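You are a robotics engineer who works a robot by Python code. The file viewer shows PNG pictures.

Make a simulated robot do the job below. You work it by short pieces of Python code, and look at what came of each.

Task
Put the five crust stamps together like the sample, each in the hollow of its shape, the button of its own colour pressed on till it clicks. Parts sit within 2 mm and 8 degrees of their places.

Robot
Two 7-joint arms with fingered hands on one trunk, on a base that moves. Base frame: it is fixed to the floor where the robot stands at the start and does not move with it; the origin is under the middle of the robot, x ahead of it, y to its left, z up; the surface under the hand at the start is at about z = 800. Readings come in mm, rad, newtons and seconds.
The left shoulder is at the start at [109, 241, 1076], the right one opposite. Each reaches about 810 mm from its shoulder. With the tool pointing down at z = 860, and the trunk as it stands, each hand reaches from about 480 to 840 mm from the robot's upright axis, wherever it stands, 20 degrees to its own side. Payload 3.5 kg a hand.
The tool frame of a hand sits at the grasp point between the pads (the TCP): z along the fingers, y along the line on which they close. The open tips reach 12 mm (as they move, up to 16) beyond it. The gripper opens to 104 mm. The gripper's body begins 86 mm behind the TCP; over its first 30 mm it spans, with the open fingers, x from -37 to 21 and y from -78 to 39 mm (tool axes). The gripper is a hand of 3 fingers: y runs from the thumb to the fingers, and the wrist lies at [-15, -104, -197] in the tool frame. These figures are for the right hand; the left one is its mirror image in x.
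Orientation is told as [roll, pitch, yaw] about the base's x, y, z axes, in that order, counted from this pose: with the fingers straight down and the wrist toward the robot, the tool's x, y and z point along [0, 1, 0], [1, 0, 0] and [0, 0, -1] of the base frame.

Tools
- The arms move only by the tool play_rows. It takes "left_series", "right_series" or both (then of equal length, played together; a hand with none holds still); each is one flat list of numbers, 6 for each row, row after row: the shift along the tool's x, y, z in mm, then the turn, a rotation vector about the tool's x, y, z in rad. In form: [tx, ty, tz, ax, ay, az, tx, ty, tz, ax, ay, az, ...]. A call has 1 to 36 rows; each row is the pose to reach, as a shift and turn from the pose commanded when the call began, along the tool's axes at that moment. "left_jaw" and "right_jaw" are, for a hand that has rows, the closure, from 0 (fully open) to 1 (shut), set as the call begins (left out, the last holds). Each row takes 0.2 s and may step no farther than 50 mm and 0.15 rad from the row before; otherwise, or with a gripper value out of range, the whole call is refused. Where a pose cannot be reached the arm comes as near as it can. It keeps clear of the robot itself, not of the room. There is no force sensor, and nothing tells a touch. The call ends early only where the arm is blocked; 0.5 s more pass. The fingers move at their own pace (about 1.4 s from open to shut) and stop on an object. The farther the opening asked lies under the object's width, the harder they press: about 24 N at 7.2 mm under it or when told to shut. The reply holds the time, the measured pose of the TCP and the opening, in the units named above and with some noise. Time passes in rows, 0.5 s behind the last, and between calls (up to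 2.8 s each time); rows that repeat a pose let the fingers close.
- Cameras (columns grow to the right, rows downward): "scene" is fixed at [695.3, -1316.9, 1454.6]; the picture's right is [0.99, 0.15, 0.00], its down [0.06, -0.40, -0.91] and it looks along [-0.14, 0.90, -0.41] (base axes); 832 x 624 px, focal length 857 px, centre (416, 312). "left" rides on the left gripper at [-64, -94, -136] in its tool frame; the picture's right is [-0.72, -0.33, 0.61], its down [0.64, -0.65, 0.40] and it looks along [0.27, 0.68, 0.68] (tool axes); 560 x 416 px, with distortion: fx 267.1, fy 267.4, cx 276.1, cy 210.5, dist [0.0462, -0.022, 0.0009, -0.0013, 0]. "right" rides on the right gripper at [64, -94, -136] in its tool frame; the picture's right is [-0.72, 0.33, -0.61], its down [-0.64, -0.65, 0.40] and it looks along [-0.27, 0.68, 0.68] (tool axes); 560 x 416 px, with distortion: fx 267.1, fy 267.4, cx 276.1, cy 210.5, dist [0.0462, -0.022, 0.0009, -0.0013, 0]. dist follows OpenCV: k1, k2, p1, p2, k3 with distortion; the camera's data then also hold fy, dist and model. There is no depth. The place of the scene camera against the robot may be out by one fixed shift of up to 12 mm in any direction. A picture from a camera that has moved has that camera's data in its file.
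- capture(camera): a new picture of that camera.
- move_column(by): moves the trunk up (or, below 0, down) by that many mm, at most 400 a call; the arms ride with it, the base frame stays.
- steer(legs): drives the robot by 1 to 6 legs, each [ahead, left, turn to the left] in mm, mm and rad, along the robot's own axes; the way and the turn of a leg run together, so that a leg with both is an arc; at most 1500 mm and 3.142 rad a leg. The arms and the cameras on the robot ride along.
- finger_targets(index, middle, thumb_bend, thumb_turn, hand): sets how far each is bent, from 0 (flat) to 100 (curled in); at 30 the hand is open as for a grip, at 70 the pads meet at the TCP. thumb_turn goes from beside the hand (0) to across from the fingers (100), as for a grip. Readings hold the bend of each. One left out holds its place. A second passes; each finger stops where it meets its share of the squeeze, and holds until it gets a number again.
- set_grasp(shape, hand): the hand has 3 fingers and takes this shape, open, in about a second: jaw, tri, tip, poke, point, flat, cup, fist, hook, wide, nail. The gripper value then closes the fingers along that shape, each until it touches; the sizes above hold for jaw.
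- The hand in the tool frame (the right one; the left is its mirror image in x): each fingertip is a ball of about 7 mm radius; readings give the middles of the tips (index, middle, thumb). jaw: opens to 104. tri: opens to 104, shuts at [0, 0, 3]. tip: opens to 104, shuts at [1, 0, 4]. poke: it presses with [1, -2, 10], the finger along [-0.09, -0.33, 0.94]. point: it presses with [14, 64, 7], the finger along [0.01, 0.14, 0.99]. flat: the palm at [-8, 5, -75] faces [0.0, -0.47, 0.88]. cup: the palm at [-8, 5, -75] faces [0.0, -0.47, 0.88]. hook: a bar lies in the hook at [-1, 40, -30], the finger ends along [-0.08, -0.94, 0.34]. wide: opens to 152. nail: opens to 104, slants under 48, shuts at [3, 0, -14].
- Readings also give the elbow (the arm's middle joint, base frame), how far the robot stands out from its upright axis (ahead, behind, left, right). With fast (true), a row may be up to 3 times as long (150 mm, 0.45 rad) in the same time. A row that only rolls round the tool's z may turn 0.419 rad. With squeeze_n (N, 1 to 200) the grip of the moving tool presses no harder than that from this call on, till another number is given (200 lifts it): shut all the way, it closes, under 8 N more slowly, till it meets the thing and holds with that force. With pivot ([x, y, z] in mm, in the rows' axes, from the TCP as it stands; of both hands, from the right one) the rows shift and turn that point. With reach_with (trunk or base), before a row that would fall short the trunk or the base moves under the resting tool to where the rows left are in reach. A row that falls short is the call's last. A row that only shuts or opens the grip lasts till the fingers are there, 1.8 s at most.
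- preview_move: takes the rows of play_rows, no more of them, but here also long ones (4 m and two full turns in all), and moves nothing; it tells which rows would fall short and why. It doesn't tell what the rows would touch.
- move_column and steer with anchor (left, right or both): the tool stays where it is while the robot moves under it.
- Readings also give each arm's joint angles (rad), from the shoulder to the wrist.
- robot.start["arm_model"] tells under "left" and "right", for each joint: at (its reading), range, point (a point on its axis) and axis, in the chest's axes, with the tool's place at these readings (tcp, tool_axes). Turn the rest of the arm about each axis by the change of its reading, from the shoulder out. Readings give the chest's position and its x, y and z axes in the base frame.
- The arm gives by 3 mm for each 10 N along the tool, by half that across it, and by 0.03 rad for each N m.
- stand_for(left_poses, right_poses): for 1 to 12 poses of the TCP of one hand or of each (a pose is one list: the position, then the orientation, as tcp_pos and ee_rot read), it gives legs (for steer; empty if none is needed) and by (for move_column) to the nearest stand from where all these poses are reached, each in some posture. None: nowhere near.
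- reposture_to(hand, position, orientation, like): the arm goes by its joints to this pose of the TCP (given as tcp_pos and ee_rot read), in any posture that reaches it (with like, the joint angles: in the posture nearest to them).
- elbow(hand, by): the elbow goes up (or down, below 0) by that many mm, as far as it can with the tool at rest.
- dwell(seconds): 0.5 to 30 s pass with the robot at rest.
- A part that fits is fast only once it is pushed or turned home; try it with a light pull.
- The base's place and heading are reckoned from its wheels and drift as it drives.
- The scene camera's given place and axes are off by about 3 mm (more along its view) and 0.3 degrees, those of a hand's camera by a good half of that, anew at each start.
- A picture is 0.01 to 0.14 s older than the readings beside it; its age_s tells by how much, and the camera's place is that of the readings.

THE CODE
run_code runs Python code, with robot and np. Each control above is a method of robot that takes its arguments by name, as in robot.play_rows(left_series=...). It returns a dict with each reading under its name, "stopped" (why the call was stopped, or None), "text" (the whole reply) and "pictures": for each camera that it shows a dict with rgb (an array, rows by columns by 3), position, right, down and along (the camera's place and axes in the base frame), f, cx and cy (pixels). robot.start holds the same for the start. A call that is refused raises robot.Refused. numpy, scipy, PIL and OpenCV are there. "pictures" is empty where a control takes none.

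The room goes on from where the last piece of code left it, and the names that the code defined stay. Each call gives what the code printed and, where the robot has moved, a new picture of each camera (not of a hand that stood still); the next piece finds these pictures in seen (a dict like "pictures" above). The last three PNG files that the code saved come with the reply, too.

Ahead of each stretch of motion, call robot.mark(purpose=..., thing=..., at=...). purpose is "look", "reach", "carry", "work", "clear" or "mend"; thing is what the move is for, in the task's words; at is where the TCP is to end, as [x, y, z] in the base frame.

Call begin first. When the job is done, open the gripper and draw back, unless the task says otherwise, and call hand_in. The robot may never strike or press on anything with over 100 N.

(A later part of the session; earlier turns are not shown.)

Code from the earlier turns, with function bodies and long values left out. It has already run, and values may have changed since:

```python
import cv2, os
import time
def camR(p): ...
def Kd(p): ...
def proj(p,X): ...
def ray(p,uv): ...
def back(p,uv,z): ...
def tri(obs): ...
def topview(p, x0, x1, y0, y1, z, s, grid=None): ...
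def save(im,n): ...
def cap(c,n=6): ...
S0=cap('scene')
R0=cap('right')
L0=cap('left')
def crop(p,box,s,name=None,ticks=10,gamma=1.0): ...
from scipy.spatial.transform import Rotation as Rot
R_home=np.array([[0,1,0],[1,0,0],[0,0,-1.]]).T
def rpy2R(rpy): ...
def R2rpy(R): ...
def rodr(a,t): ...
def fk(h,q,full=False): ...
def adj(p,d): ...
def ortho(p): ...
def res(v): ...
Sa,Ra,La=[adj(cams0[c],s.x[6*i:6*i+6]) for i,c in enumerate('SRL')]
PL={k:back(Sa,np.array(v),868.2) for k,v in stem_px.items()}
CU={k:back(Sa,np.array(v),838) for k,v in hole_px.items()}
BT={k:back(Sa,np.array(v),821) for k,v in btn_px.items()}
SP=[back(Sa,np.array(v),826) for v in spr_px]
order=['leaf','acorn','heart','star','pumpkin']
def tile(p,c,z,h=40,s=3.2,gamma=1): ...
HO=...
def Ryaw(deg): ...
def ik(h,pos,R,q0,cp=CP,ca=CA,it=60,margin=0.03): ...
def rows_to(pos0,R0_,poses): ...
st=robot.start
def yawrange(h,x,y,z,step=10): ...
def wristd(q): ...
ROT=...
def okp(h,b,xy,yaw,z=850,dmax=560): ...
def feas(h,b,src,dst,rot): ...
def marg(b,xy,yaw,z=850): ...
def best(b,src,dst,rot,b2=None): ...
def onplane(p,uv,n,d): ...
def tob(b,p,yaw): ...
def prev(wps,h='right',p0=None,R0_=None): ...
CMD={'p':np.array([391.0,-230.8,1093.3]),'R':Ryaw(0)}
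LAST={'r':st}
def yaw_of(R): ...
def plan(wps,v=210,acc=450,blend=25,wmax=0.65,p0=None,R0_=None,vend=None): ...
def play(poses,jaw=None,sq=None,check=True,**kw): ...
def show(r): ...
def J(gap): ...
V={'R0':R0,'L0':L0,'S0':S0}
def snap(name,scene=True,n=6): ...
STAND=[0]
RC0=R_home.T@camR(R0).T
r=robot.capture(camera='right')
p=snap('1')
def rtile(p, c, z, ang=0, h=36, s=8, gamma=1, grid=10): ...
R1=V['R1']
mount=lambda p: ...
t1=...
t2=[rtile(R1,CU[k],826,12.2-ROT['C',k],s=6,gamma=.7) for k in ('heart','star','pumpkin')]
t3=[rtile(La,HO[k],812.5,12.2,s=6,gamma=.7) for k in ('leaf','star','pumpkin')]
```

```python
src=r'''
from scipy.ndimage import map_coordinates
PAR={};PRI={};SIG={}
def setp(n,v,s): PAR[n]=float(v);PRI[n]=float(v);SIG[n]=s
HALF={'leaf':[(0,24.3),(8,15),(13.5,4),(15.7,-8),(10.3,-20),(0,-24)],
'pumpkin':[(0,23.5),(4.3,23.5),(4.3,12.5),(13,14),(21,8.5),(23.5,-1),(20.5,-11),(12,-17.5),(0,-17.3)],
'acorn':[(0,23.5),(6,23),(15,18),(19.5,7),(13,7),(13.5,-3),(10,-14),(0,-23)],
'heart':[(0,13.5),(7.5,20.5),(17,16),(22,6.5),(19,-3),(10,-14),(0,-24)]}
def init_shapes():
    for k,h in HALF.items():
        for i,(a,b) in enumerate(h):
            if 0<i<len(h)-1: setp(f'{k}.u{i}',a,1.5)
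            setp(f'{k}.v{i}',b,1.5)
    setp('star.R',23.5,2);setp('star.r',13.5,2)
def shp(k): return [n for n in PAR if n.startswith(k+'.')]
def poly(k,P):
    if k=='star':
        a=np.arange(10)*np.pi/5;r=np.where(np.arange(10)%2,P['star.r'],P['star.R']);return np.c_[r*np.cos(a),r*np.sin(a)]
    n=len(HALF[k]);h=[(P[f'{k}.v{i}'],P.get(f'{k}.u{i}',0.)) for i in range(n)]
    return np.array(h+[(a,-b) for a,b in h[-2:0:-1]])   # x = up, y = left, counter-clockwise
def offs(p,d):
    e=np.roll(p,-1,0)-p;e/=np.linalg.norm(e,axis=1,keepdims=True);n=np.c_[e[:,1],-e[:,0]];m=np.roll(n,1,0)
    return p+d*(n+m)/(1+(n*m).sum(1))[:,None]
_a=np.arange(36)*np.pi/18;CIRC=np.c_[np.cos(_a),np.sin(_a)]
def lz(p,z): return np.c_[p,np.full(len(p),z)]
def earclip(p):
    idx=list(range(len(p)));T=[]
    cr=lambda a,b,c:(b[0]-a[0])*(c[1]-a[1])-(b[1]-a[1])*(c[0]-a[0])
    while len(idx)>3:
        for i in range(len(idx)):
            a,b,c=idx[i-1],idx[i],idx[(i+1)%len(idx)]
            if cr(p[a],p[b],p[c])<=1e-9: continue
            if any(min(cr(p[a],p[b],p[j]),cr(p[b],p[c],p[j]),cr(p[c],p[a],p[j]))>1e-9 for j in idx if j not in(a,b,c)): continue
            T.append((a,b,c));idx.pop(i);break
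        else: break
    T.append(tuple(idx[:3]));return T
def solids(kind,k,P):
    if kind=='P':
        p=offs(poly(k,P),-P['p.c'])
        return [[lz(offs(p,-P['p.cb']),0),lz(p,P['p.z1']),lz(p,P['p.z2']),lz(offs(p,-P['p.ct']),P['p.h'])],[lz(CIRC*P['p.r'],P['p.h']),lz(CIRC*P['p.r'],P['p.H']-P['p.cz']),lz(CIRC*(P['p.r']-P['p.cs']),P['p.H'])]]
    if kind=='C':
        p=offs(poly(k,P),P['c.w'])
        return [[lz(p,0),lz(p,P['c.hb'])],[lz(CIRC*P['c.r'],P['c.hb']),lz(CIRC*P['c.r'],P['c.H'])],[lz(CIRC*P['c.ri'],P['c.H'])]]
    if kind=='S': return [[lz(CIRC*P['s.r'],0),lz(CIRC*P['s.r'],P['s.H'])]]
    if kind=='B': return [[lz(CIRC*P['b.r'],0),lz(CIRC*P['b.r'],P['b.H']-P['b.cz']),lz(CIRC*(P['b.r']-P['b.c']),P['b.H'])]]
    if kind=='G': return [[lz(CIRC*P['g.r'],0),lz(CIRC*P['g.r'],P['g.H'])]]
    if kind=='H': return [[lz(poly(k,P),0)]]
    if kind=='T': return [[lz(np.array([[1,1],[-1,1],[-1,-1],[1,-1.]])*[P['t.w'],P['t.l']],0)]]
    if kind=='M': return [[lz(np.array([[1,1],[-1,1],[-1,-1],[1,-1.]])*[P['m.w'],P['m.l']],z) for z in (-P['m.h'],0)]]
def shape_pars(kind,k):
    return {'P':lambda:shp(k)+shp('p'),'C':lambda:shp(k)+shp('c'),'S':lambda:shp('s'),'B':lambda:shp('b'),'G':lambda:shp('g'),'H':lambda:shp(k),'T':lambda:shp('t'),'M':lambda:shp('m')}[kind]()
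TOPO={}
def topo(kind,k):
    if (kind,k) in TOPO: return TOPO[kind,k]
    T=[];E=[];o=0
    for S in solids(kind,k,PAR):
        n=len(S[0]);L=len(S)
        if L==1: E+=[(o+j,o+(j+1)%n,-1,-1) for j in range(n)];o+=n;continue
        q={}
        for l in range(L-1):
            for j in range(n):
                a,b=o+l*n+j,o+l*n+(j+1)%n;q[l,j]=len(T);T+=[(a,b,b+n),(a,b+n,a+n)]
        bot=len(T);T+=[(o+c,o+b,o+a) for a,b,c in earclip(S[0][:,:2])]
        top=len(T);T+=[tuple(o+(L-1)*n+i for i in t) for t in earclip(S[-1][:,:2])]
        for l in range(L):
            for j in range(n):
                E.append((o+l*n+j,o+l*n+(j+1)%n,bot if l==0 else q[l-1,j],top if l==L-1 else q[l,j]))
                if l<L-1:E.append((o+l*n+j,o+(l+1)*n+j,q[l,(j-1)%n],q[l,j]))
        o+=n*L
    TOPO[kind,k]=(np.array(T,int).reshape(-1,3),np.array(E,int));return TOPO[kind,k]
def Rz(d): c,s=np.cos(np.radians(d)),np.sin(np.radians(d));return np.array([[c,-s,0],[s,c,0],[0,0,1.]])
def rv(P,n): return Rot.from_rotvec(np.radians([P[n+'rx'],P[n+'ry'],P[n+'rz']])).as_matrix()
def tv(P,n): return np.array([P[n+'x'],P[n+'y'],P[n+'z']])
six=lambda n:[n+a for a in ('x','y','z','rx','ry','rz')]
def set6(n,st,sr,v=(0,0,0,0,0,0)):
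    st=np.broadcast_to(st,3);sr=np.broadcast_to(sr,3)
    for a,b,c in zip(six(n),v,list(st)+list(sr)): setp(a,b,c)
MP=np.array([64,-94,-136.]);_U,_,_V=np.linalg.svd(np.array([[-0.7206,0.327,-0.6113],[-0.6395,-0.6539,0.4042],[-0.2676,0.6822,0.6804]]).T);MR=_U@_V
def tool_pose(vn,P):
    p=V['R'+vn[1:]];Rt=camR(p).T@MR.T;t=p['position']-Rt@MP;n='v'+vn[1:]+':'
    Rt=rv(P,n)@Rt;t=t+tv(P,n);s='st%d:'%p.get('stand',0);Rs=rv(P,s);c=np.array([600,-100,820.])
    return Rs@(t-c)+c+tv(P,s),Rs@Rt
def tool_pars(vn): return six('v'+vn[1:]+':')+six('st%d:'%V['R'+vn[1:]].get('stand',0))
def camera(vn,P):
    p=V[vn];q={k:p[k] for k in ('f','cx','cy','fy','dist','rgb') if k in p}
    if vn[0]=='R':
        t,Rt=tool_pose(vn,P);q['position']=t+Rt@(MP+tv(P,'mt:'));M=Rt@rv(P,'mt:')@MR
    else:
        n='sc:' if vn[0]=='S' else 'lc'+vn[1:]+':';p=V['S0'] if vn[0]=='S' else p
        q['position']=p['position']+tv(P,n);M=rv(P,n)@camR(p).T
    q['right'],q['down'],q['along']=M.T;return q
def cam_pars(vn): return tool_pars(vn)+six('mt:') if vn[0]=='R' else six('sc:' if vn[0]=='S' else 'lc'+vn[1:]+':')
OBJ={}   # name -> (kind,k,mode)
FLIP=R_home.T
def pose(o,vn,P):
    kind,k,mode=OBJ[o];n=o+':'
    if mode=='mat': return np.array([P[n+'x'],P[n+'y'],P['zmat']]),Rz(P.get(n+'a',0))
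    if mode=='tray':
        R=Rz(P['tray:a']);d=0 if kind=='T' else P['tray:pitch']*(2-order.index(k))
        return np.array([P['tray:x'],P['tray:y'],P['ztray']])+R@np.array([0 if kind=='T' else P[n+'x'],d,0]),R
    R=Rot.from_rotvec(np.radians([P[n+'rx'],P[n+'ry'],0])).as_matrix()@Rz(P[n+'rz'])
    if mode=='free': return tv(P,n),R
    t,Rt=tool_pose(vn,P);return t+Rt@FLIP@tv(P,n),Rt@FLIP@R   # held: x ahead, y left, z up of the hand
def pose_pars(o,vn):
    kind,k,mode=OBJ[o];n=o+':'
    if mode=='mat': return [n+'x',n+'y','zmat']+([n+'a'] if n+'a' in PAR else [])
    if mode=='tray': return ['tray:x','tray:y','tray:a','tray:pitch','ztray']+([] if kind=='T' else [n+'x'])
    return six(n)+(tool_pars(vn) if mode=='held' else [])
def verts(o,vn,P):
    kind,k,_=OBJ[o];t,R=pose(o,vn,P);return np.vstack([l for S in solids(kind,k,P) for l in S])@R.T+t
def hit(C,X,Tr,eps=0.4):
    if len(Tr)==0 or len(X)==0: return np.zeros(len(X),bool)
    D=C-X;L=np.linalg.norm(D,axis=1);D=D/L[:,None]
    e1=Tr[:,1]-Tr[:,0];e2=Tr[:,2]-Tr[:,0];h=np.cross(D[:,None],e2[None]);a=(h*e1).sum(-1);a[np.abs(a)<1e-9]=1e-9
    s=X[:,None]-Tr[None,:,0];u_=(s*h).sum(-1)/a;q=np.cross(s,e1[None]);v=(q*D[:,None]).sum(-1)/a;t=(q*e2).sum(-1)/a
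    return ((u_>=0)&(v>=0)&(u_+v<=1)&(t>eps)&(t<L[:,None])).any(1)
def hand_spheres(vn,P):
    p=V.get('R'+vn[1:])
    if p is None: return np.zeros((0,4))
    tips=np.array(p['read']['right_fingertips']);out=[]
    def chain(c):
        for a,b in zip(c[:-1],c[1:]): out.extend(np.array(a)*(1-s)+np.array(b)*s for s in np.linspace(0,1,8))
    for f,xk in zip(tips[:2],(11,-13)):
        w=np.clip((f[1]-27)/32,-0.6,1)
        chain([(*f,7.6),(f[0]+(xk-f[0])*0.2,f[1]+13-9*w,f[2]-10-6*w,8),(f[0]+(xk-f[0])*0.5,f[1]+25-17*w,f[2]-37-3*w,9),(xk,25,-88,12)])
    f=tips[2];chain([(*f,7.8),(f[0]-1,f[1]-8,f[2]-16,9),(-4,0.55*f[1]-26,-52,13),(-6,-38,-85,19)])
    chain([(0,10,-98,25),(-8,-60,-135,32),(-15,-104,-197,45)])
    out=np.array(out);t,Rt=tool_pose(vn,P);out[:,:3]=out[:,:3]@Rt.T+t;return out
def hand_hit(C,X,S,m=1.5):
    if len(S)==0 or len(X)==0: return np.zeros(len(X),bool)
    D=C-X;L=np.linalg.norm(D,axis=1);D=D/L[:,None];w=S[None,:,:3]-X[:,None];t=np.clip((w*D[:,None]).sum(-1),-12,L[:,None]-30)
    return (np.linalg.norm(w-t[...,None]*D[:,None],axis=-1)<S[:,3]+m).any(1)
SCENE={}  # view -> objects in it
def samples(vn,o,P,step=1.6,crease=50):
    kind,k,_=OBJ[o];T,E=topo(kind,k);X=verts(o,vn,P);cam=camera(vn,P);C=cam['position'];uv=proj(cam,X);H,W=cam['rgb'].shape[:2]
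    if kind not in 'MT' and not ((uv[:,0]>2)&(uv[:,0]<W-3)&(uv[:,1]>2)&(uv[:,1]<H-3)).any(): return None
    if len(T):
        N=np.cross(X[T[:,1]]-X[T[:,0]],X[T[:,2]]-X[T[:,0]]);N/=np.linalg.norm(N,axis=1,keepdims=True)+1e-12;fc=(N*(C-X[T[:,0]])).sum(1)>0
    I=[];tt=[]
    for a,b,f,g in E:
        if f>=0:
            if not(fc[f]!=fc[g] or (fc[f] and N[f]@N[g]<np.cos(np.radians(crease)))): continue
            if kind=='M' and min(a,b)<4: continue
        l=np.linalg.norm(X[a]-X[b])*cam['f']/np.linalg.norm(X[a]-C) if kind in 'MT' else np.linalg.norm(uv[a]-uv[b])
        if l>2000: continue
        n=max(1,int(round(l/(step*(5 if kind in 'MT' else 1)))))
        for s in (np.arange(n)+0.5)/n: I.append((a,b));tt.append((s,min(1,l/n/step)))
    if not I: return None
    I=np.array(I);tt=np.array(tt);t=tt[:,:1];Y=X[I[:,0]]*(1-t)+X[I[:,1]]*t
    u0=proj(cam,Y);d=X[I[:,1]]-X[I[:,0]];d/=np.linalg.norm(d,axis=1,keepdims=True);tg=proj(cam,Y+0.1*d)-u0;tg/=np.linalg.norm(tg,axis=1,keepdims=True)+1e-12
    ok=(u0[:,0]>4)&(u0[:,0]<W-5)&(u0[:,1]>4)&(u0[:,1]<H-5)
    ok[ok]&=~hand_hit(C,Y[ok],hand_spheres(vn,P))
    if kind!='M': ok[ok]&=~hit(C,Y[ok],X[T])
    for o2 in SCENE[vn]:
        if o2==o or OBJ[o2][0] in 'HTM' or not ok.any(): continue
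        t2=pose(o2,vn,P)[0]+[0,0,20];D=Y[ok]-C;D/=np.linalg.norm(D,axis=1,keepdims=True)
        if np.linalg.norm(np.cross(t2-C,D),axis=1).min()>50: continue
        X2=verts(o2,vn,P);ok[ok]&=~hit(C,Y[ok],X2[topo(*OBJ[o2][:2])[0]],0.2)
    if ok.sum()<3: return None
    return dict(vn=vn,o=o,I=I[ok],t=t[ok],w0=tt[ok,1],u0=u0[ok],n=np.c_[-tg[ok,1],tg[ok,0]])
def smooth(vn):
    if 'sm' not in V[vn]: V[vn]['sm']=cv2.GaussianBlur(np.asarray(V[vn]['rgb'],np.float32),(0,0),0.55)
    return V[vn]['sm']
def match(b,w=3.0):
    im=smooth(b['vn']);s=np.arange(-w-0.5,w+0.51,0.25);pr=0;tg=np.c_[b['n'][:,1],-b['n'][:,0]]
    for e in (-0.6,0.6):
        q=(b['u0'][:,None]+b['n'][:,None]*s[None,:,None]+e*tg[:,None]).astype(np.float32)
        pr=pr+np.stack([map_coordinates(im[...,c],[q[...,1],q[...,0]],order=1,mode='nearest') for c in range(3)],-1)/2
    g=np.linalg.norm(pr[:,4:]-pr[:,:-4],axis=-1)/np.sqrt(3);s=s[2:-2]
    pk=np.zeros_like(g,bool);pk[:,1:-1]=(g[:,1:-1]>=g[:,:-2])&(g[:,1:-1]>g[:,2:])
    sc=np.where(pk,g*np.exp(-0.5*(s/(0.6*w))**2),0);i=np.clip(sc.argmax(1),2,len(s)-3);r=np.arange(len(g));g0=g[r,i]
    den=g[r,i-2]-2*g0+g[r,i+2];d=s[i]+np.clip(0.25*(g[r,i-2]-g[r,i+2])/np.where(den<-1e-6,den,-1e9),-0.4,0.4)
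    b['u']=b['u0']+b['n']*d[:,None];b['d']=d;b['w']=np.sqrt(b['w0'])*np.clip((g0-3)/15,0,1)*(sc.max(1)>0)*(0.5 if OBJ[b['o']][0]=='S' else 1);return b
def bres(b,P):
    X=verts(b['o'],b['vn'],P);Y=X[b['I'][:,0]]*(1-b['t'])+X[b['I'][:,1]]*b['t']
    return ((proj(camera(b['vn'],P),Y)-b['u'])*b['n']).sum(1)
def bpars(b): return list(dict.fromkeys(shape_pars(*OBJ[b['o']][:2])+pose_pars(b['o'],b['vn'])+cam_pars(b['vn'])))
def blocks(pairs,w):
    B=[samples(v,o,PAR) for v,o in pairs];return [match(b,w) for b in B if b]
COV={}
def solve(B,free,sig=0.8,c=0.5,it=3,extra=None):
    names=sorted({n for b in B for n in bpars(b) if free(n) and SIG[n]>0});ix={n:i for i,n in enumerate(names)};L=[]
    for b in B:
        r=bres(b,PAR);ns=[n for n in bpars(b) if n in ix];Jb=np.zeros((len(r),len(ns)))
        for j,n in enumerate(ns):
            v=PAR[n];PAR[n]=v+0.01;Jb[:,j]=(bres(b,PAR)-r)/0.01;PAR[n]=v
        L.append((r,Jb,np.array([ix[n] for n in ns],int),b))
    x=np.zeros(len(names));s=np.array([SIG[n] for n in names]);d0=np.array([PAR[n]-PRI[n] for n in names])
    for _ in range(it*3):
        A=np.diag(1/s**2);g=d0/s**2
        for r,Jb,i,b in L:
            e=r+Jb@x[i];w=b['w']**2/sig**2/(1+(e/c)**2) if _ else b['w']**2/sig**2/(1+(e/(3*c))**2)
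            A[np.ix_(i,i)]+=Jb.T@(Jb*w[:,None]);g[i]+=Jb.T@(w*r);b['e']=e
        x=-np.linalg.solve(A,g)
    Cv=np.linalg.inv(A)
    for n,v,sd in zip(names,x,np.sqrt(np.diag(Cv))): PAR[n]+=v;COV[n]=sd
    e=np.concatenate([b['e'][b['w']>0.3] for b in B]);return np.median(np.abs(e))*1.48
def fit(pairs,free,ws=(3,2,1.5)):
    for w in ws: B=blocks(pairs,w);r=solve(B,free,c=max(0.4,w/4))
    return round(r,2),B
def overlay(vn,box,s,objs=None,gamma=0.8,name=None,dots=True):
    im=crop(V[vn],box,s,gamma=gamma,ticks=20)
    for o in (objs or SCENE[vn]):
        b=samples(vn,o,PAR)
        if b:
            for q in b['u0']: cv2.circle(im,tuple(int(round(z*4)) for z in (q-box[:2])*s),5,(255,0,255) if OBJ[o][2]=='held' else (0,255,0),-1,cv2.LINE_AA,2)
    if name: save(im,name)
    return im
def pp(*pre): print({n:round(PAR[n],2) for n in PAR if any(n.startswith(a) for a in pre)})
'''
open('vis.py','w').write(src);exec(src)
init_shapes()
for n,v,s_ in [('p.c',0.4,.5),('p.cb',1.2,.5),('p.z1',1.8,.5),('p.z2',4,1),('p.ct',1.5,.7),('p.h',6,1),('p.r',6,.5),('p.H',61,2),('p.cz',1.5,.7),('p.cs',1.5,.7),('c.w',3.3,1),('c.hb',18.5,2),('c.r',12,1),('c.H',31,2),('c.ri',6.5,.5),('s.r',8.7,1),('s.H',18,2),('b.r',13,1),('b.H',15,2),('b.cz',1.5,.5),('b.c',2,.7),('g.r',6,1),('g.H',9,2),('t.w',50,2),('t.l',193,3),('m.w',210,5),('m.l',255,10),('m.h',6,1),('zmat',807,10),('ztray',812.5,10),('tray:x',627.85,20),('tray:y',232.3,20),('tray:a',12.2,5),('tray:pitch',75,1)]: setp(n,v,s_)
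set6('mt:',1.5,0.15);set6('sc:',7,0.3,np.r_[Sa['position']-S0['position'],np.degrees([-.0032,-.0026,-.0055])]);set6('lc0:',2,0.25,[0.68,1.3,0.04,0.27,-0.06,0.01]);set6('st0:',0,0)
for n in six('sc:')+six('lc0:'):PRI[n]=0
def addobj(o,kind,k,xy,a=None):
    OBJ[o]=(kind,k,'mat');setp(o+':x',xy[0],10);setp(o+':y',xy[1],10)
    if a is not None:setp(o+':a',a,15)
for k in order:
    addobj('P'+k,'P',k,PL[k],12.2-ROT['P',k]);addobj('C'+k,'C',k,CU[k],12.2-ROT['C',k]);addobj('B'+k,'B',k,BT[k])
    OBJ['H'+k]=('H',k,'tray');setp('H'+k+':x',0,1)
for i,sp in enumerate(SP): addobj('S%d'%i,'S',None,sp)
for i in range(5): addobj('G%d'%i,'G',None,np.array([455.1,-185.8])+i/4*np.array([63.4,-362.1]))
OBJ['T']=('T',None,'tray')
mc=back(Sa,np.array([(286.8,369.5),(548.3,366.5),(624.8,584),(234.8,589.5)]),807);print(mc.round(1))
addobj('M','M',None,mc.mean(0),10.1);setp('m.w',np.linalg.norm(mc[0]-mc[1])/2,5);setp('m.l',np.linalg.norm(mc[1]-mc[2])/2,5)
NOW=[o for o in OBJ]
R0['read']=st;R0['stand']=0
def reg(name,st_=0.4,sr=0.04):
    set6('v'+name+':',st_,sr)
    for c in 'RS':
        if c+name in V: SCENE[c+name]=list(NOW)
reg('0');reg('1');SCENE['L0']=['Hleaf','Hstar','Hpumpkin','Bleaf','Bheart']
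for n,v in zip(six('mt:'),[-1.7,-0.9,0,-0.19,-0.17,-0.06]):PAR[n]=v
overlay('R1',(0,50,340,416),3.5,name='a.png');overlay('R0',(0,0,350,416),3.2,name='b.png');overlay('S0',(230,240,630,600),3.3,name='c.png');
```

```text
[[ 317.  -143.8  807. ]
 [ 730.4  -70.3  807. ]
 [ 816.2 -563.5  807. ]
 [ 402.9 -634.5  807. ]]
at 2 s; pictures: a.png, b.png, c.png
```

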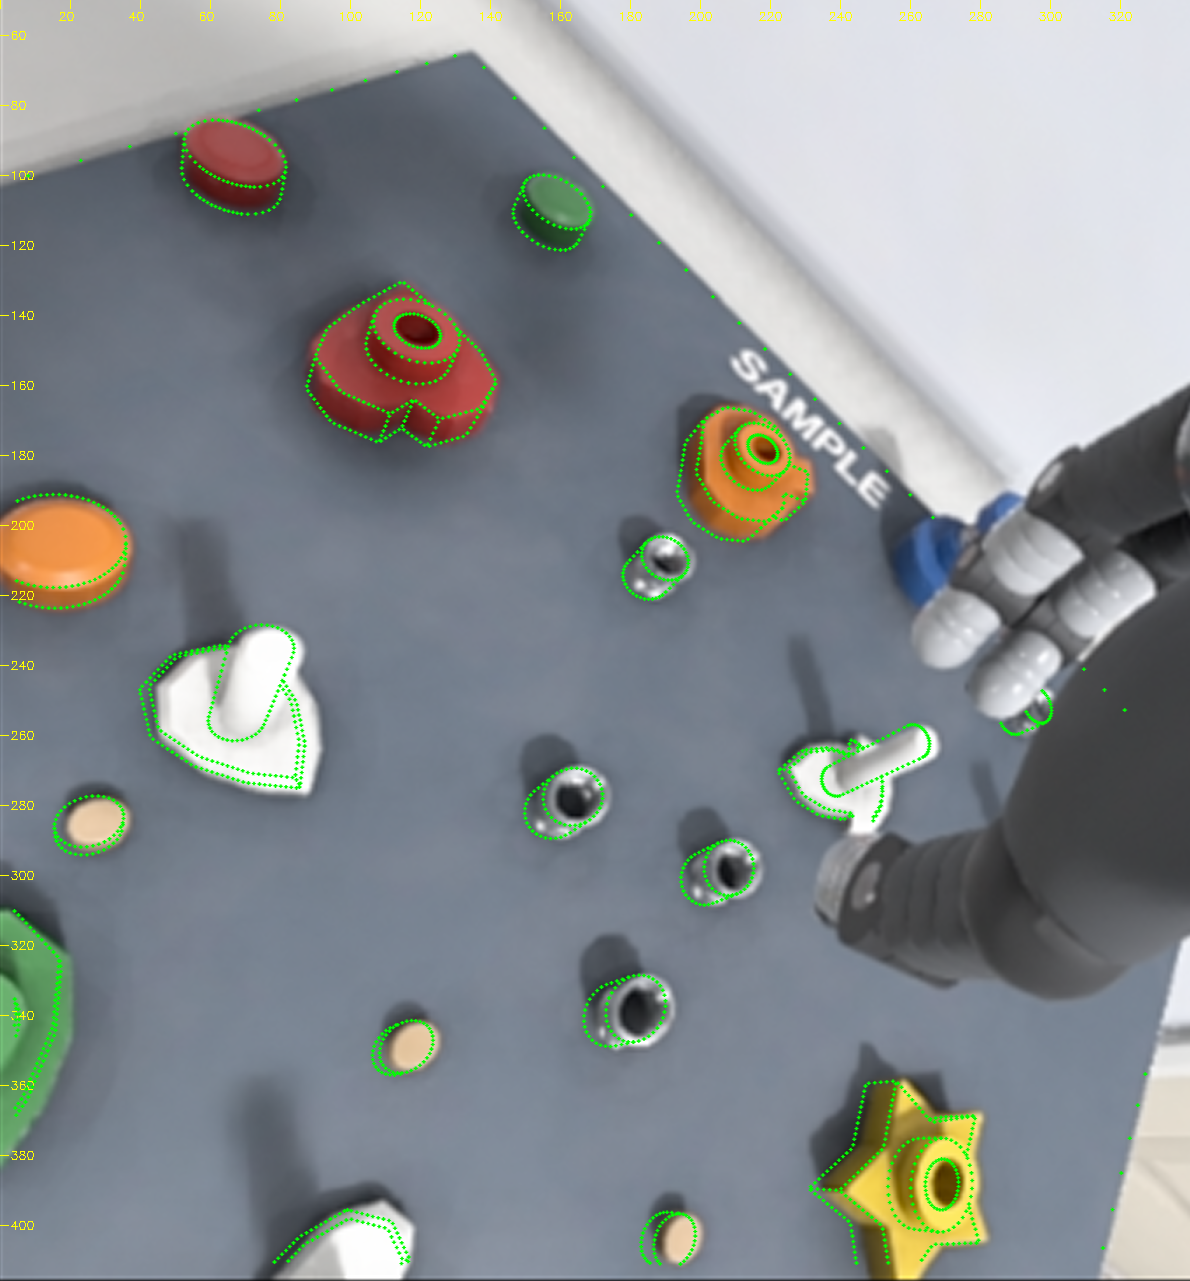

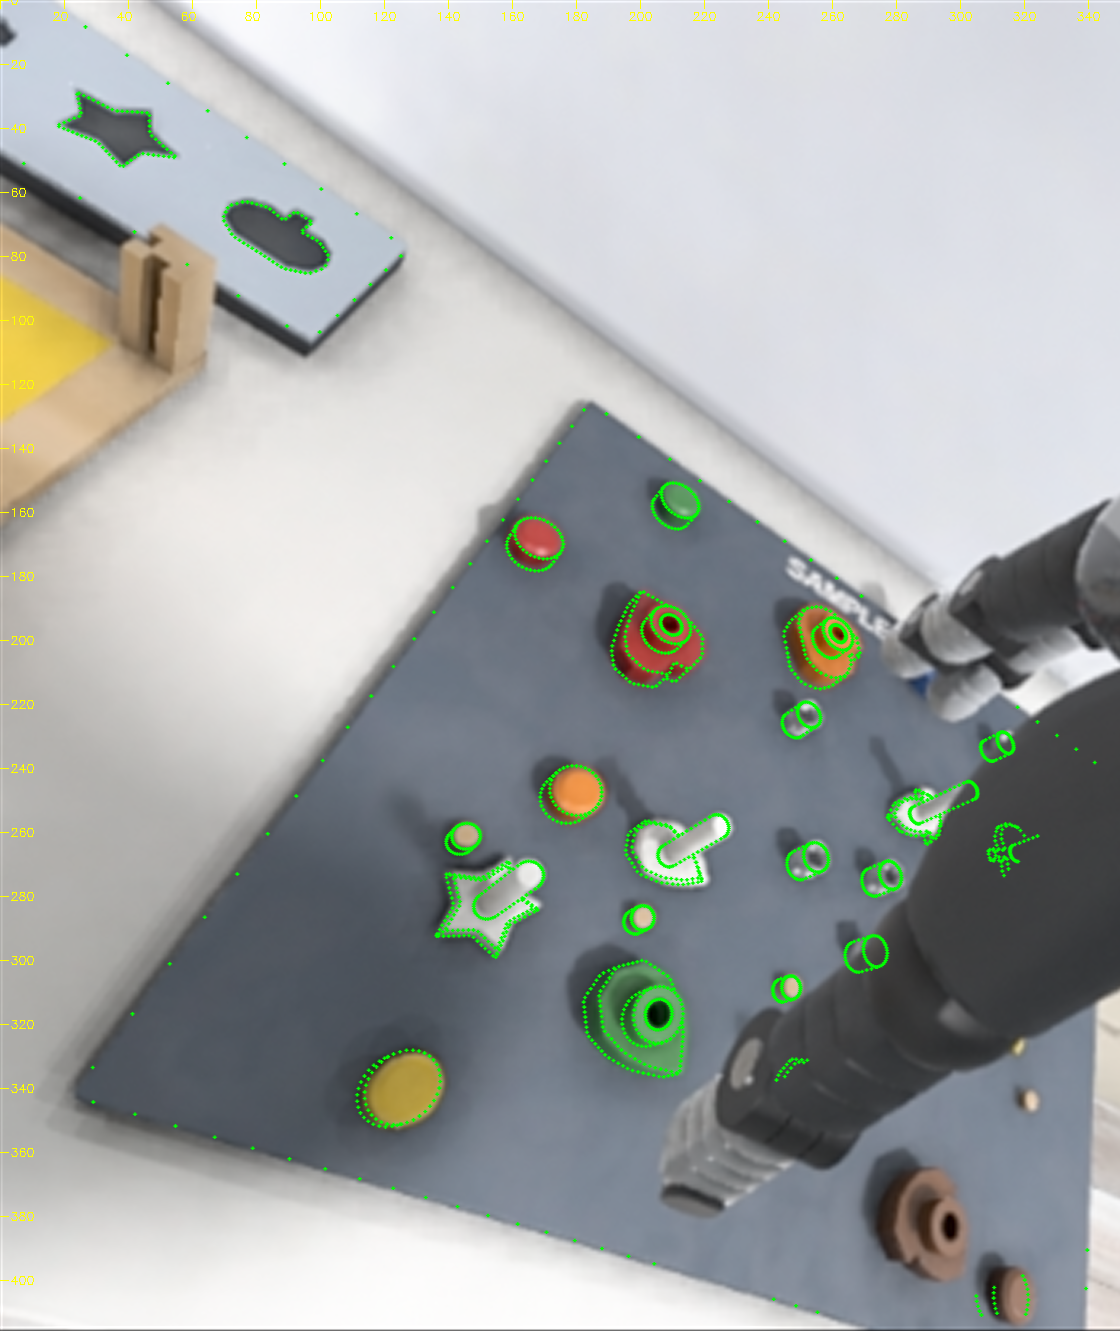

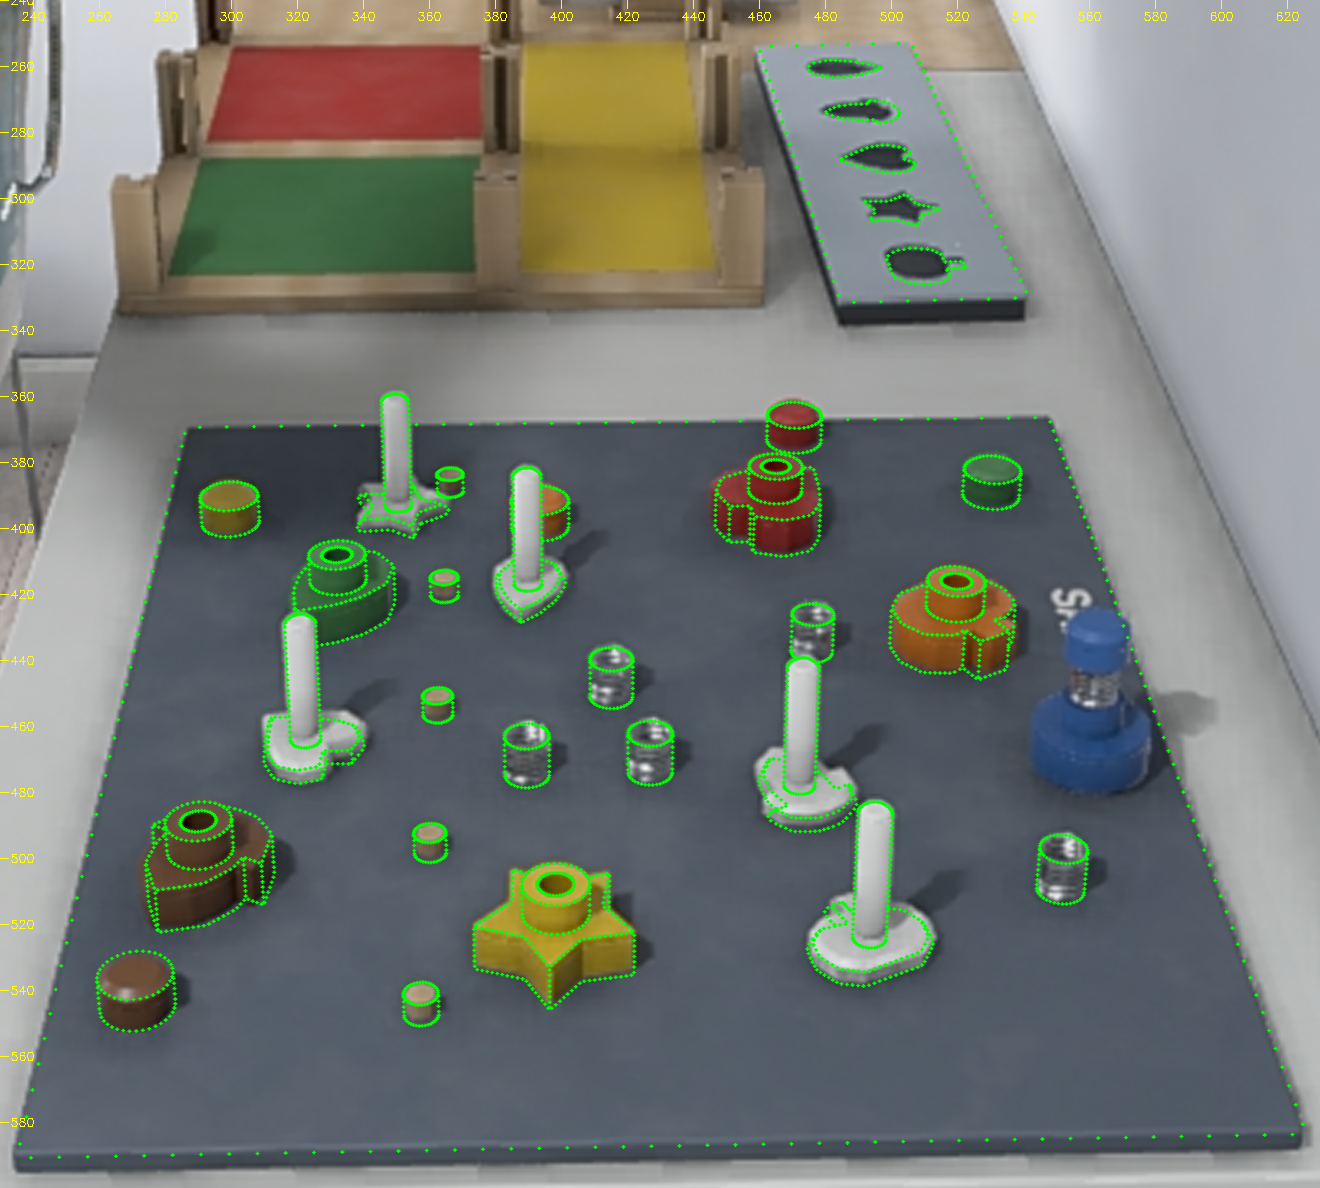

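```python
def hand_spheres(vn,P):
    p=V.get('R'+vn[1:])
    if p is None or vn[0]=='L': return np.zeros((0,4))
    tips=np.array(p['read']['right_fingertips']);out=[]
    def chain(c):
        for a,b in zip(c[:-1],c[1:]): out.extend(np.array(a)*(1-s)+np.array(b)*s for s in np.linspace(0,1,8))
    for f,xk in zip(tips[:2],(11,-13)):
        w=np.clip((f[1]-27)/32,-0.6,1)
        chain([(*f,7.4),(f[0]+(xk-f[0])*0.2,f[1]+13-9*w,f[2]-10-6*w,8),(f[0]+(xk-f[0])*0.5,f[1]+25-17*w,f[2]-37-3*w,9),(xk,25,-88,12)])
    f=tips[2];w=np.clip((-f[1]-28)/31,-0.7,1)
    chain([(*f,7.4),(f[0],f[1]-8+8*w,f[2]-16-2*w,8.5),(0,-42-6*w,-52,11),(0,-36,-80,16)])
    chain([(0,10,-98,25),(-8,-60,-135,32),(-15,-104,-197,45)])
    out=np.array(out);t,Rt=tool_pose(vn,P);out[:,:3]=out[:,:3]@Rt.T+t;return out
def handmask(vn):
    cam=camera(vn,PAR);H,W=cam['rgb'].shape[:2];g=np.stack(np.meshgrid(np.arange(0,W,3.),np.arange(0,H,3.)),-1)
    X=cam['position']+ray(cam,g).reshape(-1,3)*(400 if vn[0]=='R' else 2500);m=hand_hit(cam['position'],X,hand_spheres(vn,PAR))
    im=np.clip(cam['rgb'],0,255).astype(np.uint8).copy()
    for q in g.reshape(-1,2)[m].astype(int): im[q[1],q[0]]=(255,0,0)
    return im
save(cv2.resize(np.hstack([handmask('R0'),handmask('R1')]),None,fx=1.4,fy=1.4),'c.png')
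SCENE['S0']=list(NOW)
pairs=[(v,o) for v in ('S0','R0','R1','L0') for o in SCENE[v]]
t=time.time()
isshape=lambda n:'.' in n
print(fit(pairs,lambda n:not isshape(n) or n in('m.w','m.l','t.w','t.l'),ws=(4,3))[0],time.time()-t)
print(fit(pairs,lambda n:True,ws=(2.5,2,1.5))[0],time.time()-t)
pp('mt','sc','v0','v1','z','tray','H');pp('p.','c.','s.','b.','g.','t.','m.');pp('P','C','B','S')
overlay('R1',(0,50,340,416),3.5,name='a.png');overlay('S0',(230,240,630,600),3.3,name='b.png');
```

```text
0.62 5.671852350234985
0.26 13.416918277740479
{'zmat': np.float64(808.02), 'ztray': np.float64(815.96), 'tray:x': np.float64(625.89), 'tray:y': np.float64(230.07), 'tray:a': np.float64(12.61), 'tray:pitch': np.float64(74.48), 'mt:x': np.float64(-0.07), 'mt:y': np.float64(-0.53), 'mt:z': np.float64(-0.09), 'mt:rx': np.float64(-0.08), 'mt:ry': np.float64(-0.18), 'mt:rz': np.float64(0.04), 'sc:x': np.float64(8.53), 'sc:y': np.float64(0.62), 'sc:z': np.float64(-0.64), 'sc:rx': np.float64(-0.08), 'sc:ry': np.float64(0.05), 'sc:rz': np.float64(-0.18), 'Hleaf:x': np.float64(0.18), 'Hacorn:x': np.float64(-0.43), 'Hheart:x': np.float64(0.21), 'Hstar:x': np.float64(-0.03), 'Hpumpkin:x': np.float64(-0.01), 'v0:x': np.float64(0.09), 'v0:y': np.float64(-0.2), 'v0:z': np.float64(0.18), 'v0:rx': np.float64(-0.01), 'v0:ry': np.float64(-0.02), 'v0:rz': np.float64(0.0), 'v1:x': np.float64(-0.17), 'v1:y': np.float64(0.16), 'v1:z': np.float64(-0.17), 'v1:rx': np.float64(-0.0), 'v1:ry': np.float64(0.01), 'v1:rz': np.float64(-0.01)}
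{'p.c': np.float64(0.8), 'p.cb': np.float64(1.27), 'p.z1': np.float64(2.3), 'p.z2': np.float64(4.03), 'p.ct': np.float64(-0.73), 'p.h': np.float64(6.49), 'p.r': np.float64(6.01), 'p.H': np.float64(59.95), 'p.cz': np.float64(1.53), 'p.cs': np.float64(0.61), 'c.w': np.float64(3.77), 'c.hb': np.float64(16.79), 'c.r': np.float64(12.19), 'c.H': np.float64(28.99), 'c.ri': np.float64(6.11), 's.r': np.float64(8.87), 's.H': np.float64(17.65), 'b.r': np.float64(12.46), 'b.H': np.float64(14.99), 'b.cz': np.float64(1.61), 'b.c': np.float64(1.92), 'g.r': np.float64(5.26), 'g.H': np.float64(7.39), 't.w': np.float64(51.08), 't.l': np.float64(192.05), 'm.w': np.float64(210.92), 'm.l': np.float64(251.73), 'm.h': np.float64(6.0)}
{'Pleaf:x': np.float64(507.32), 'Pleaf:y': np.float64(-271.58), 'Pleaf:a': np.float64(-91.76), 'Cleaf:x': np.float64(430.06), 'Cleaf:y': np.float64(-300.12), 'Cleaf:a': np.float64(-110.21), 'Bleaf:x': np.float64(703.94), 'Bleaf:y': np.float64(-151.79), 'Pacorn:x': np.float64(637.67), 'Pacorn:y': np.float64(-403.32), 'Pacorn:a': np.float64(-52.0), 'Cacorn:x': np.float64(425.04), 'Cacorn:y': np.float64(-492.81), 'Cacorn:a': np.float64(66.97), 'Bacorn:x': np.float64(421.58), 'Bacorn:y': np.float64(-562.45), 'Pheart:x': np.float64(440.34), 'Pheart:y': np.float64(-400.94), 'Pheart:a': np.float64(-28.69), 'Cheart:x': np.float64(607.21), 'Cheart:y': np.float64(-193.51), 'Cheart:a': np.float64(-125.06), 'Bheart:x': np.float64(608.11), 'Bheart:y': np.float64(-110.89), 'Pstar:x': np.float64(436.57), 'Pstar:y': np.float64(-211.29), 'Pstar:a': np.float64(13.4), 'Cstar:x': np.float64(560.43), 'Cstar:y': np.float64(-510.37), 'Cstar:a': np.float64(-12.33), 'Bstar:x': np.float64(361.61), 'Bstar:y': np.float64(-229.82), 'Ppumpkin:x': np.float64(671.11), 'Ppumpkin:y': np.float64(-492.59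), 'Ppumpkin:a': np.float64(122.94), 'Cpumpkin:x': np.float64(692.31), 'Cpumpkin:y': np.float64(-282.44), 'Cpumpkin:a': np.float64(-39.55), 'Bpumpkin:x': np.float64(501.79), 'Bpumpkin:y': np.float64(-212.07), 'S0:x': np.float64(633.74), 'S0:y': np.float64(-296.89), 'S1:x': np.float64(554.78), 'S1:y': np.float64(-343.41), 'S2:x': np.float64(530.0), 'S2:y': np.float64(-403.28), 'S3:x': np.float64(577.87), 'S3:y': np.float64(-394.13), 'S4:x': np.float64(738.5), 'S4:y': np.float64(-446.05)}
at 2 s; pictures: c.png, a.png, b.png
```

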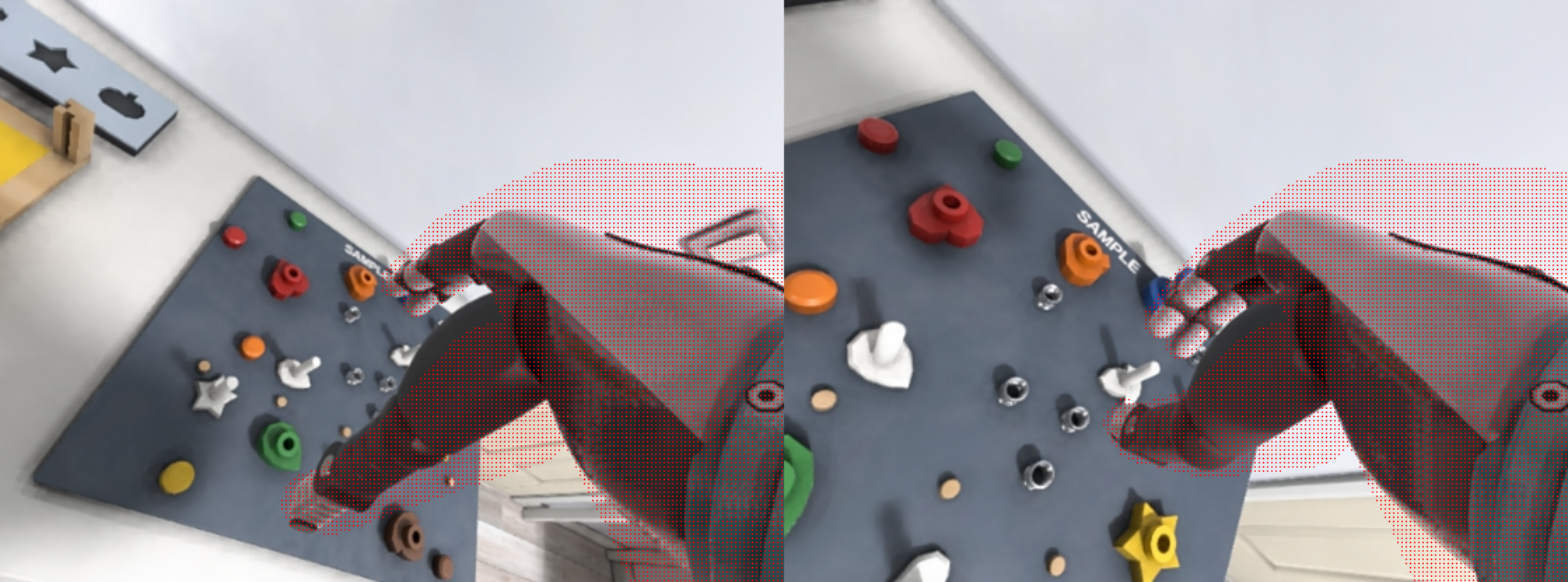

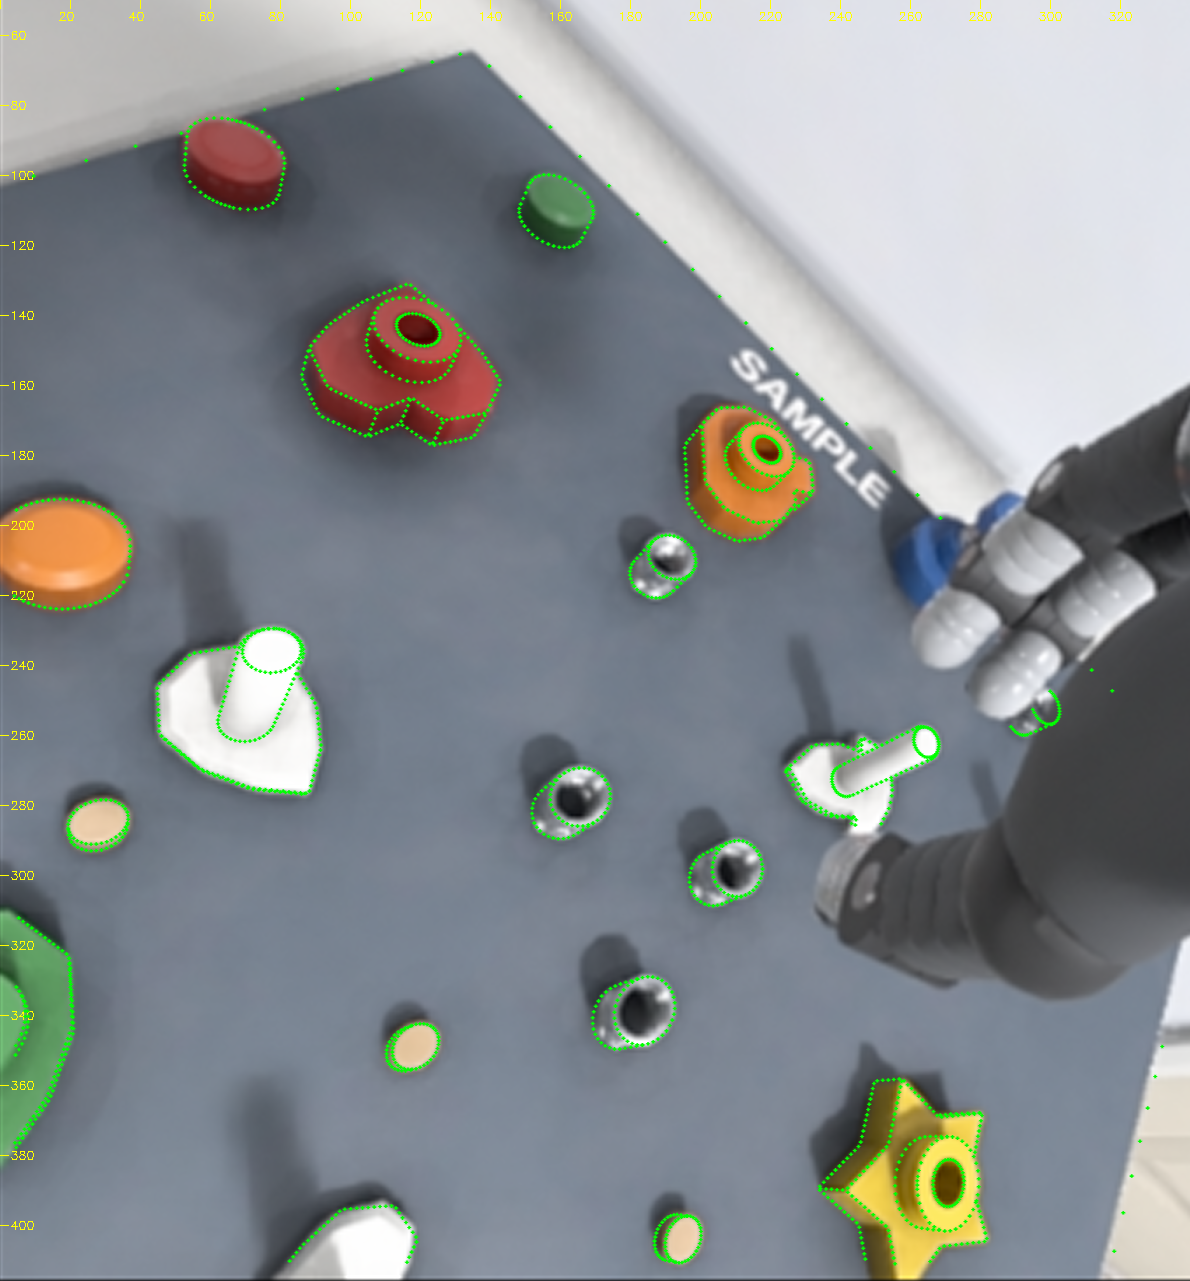

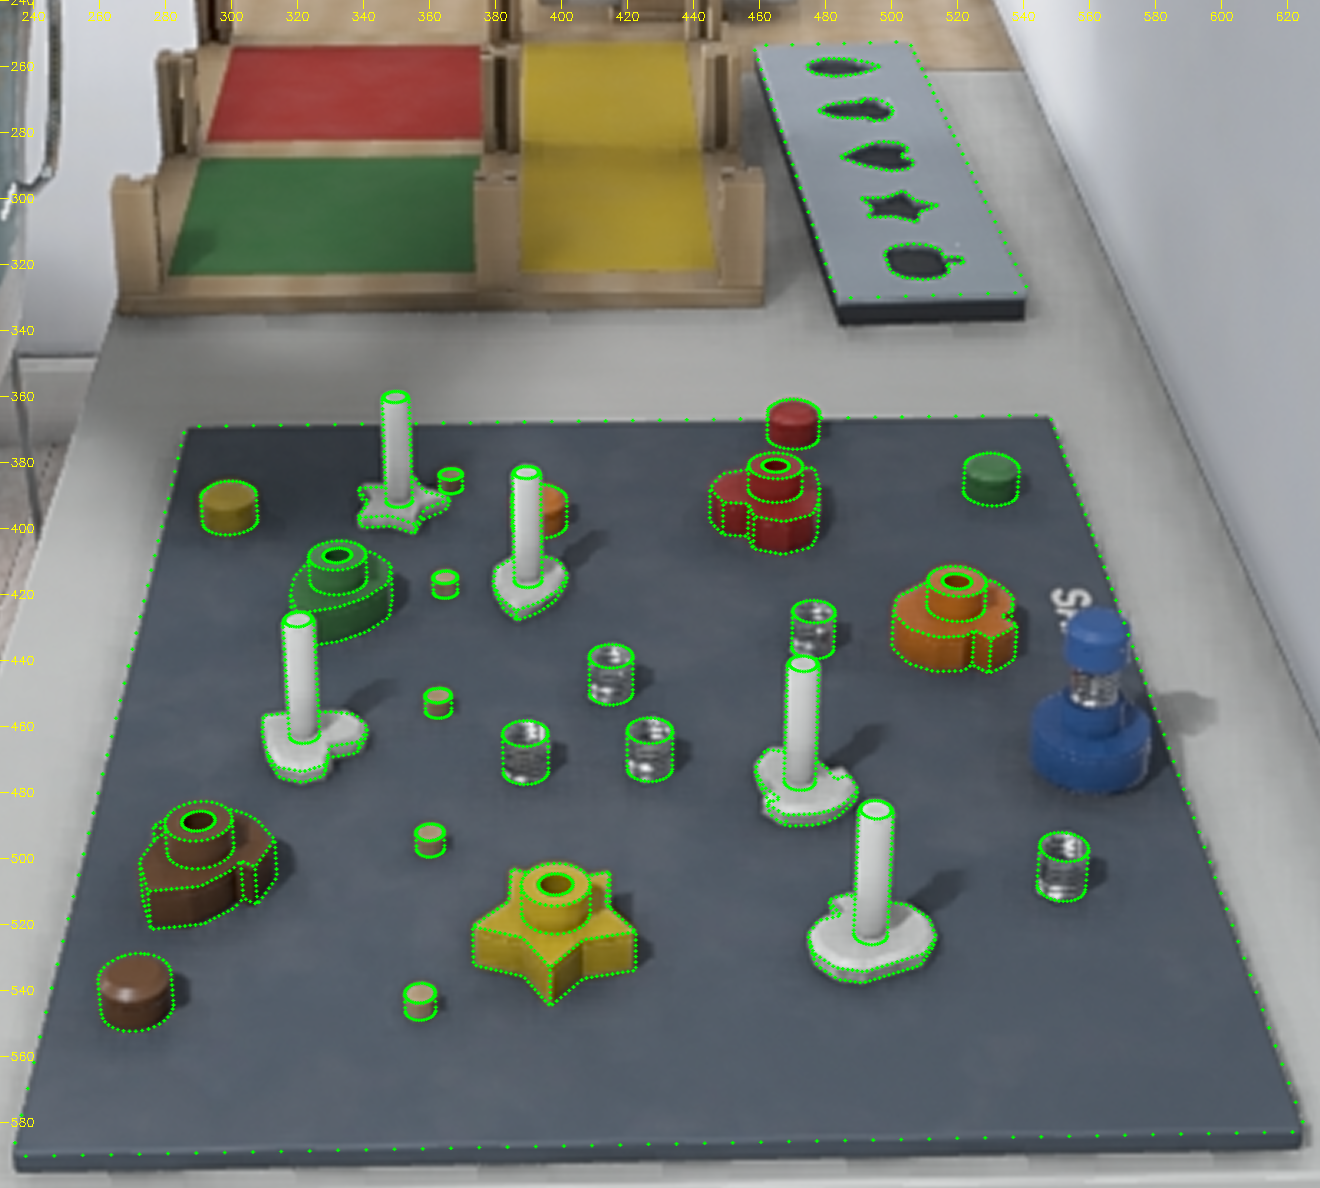

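```python
def hand_spheres(vn,P):
    p=V.get('R'+vn[1:])
    if p is None or vn[0]=='L': return np.zeros((0,4))
    tips=np.array(p['read']['right_fingertips']);out=[]
    def chain(c):
        for a,b in zip(c[:-1],c[1:]): out.extend(np.array(a)*(1-s)+np.array(b)*s for s in np.linspace(0,1,8))
    for f,xk in zip(tips[:2],(9,-13)):
        w=np.clip((f[1]-27)/32,-0.6,1)
        chain([(*f,7.4),(f[0]+(xk-f[0])*0.2,f[1]+13-9*w,f[2]-10-6*w,8),(f[0]+(xk-f[0])*0.5,f[1]+25-17*w,f[2]-37-3*w,9),(xk,25,-88,12)])
    f=tips[2];w=np.clip((-f[1]-28)/31,-0.7,1)
    chain([(*f,7.4),(f[0],f[1]-8+8*w,f[2]-16-2*w,8.5),(2,-39-6*w,-50,12),(4,-31,-70,17),(0,-30,-90,17)])
    chain([(0,10,-98,22),(-8,-60,-135,32),(-15,-104,-197,45)])
    out=np.array(out);t,Rt=tool_pose(vn,P);out[:,:3]=out[:,:3]@Rt.T+t;return out
def pp(*pre): print({n:round(float(PAR[n]),2) for n in PAR if any(n.startswith(a) for a in pre)})
def xy(o): return np.array([PAR[o+':x'],PAR[o+':y']])
def grip_at(o,yaw,z,off=(-2.5,1.0)):
    R=Ryaw(yaw);return np.r_[xy(o),z]-R@np.array([off[0],off[1],0])
g=grip_at('Ppumpkin',25,852)
robot.mark(purpose='reach',thing='pumpkin plunger',at=g.round(1).tolist())
r=play(plan([(g+[-8,8,80],24),(g+[0,0,45],25)]),jaw=J(34))
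```

```text
t 4.1 stopped None tcp [666.8, -491.2, 897.1] err [-2.3 -0.5  0.1] rot err deg [ 0.03  0.08 -0.02] gap 35.4 tips [[6.3, 24.1, 3.4], [-10.9, 23.4, 3.6], [-0.9, -25.1, 3.5]] q [1.648, 0.887, -1.023, 0.712, 1.59, -1.248, -0.707]
at 4 s; pictures: scene, right
```

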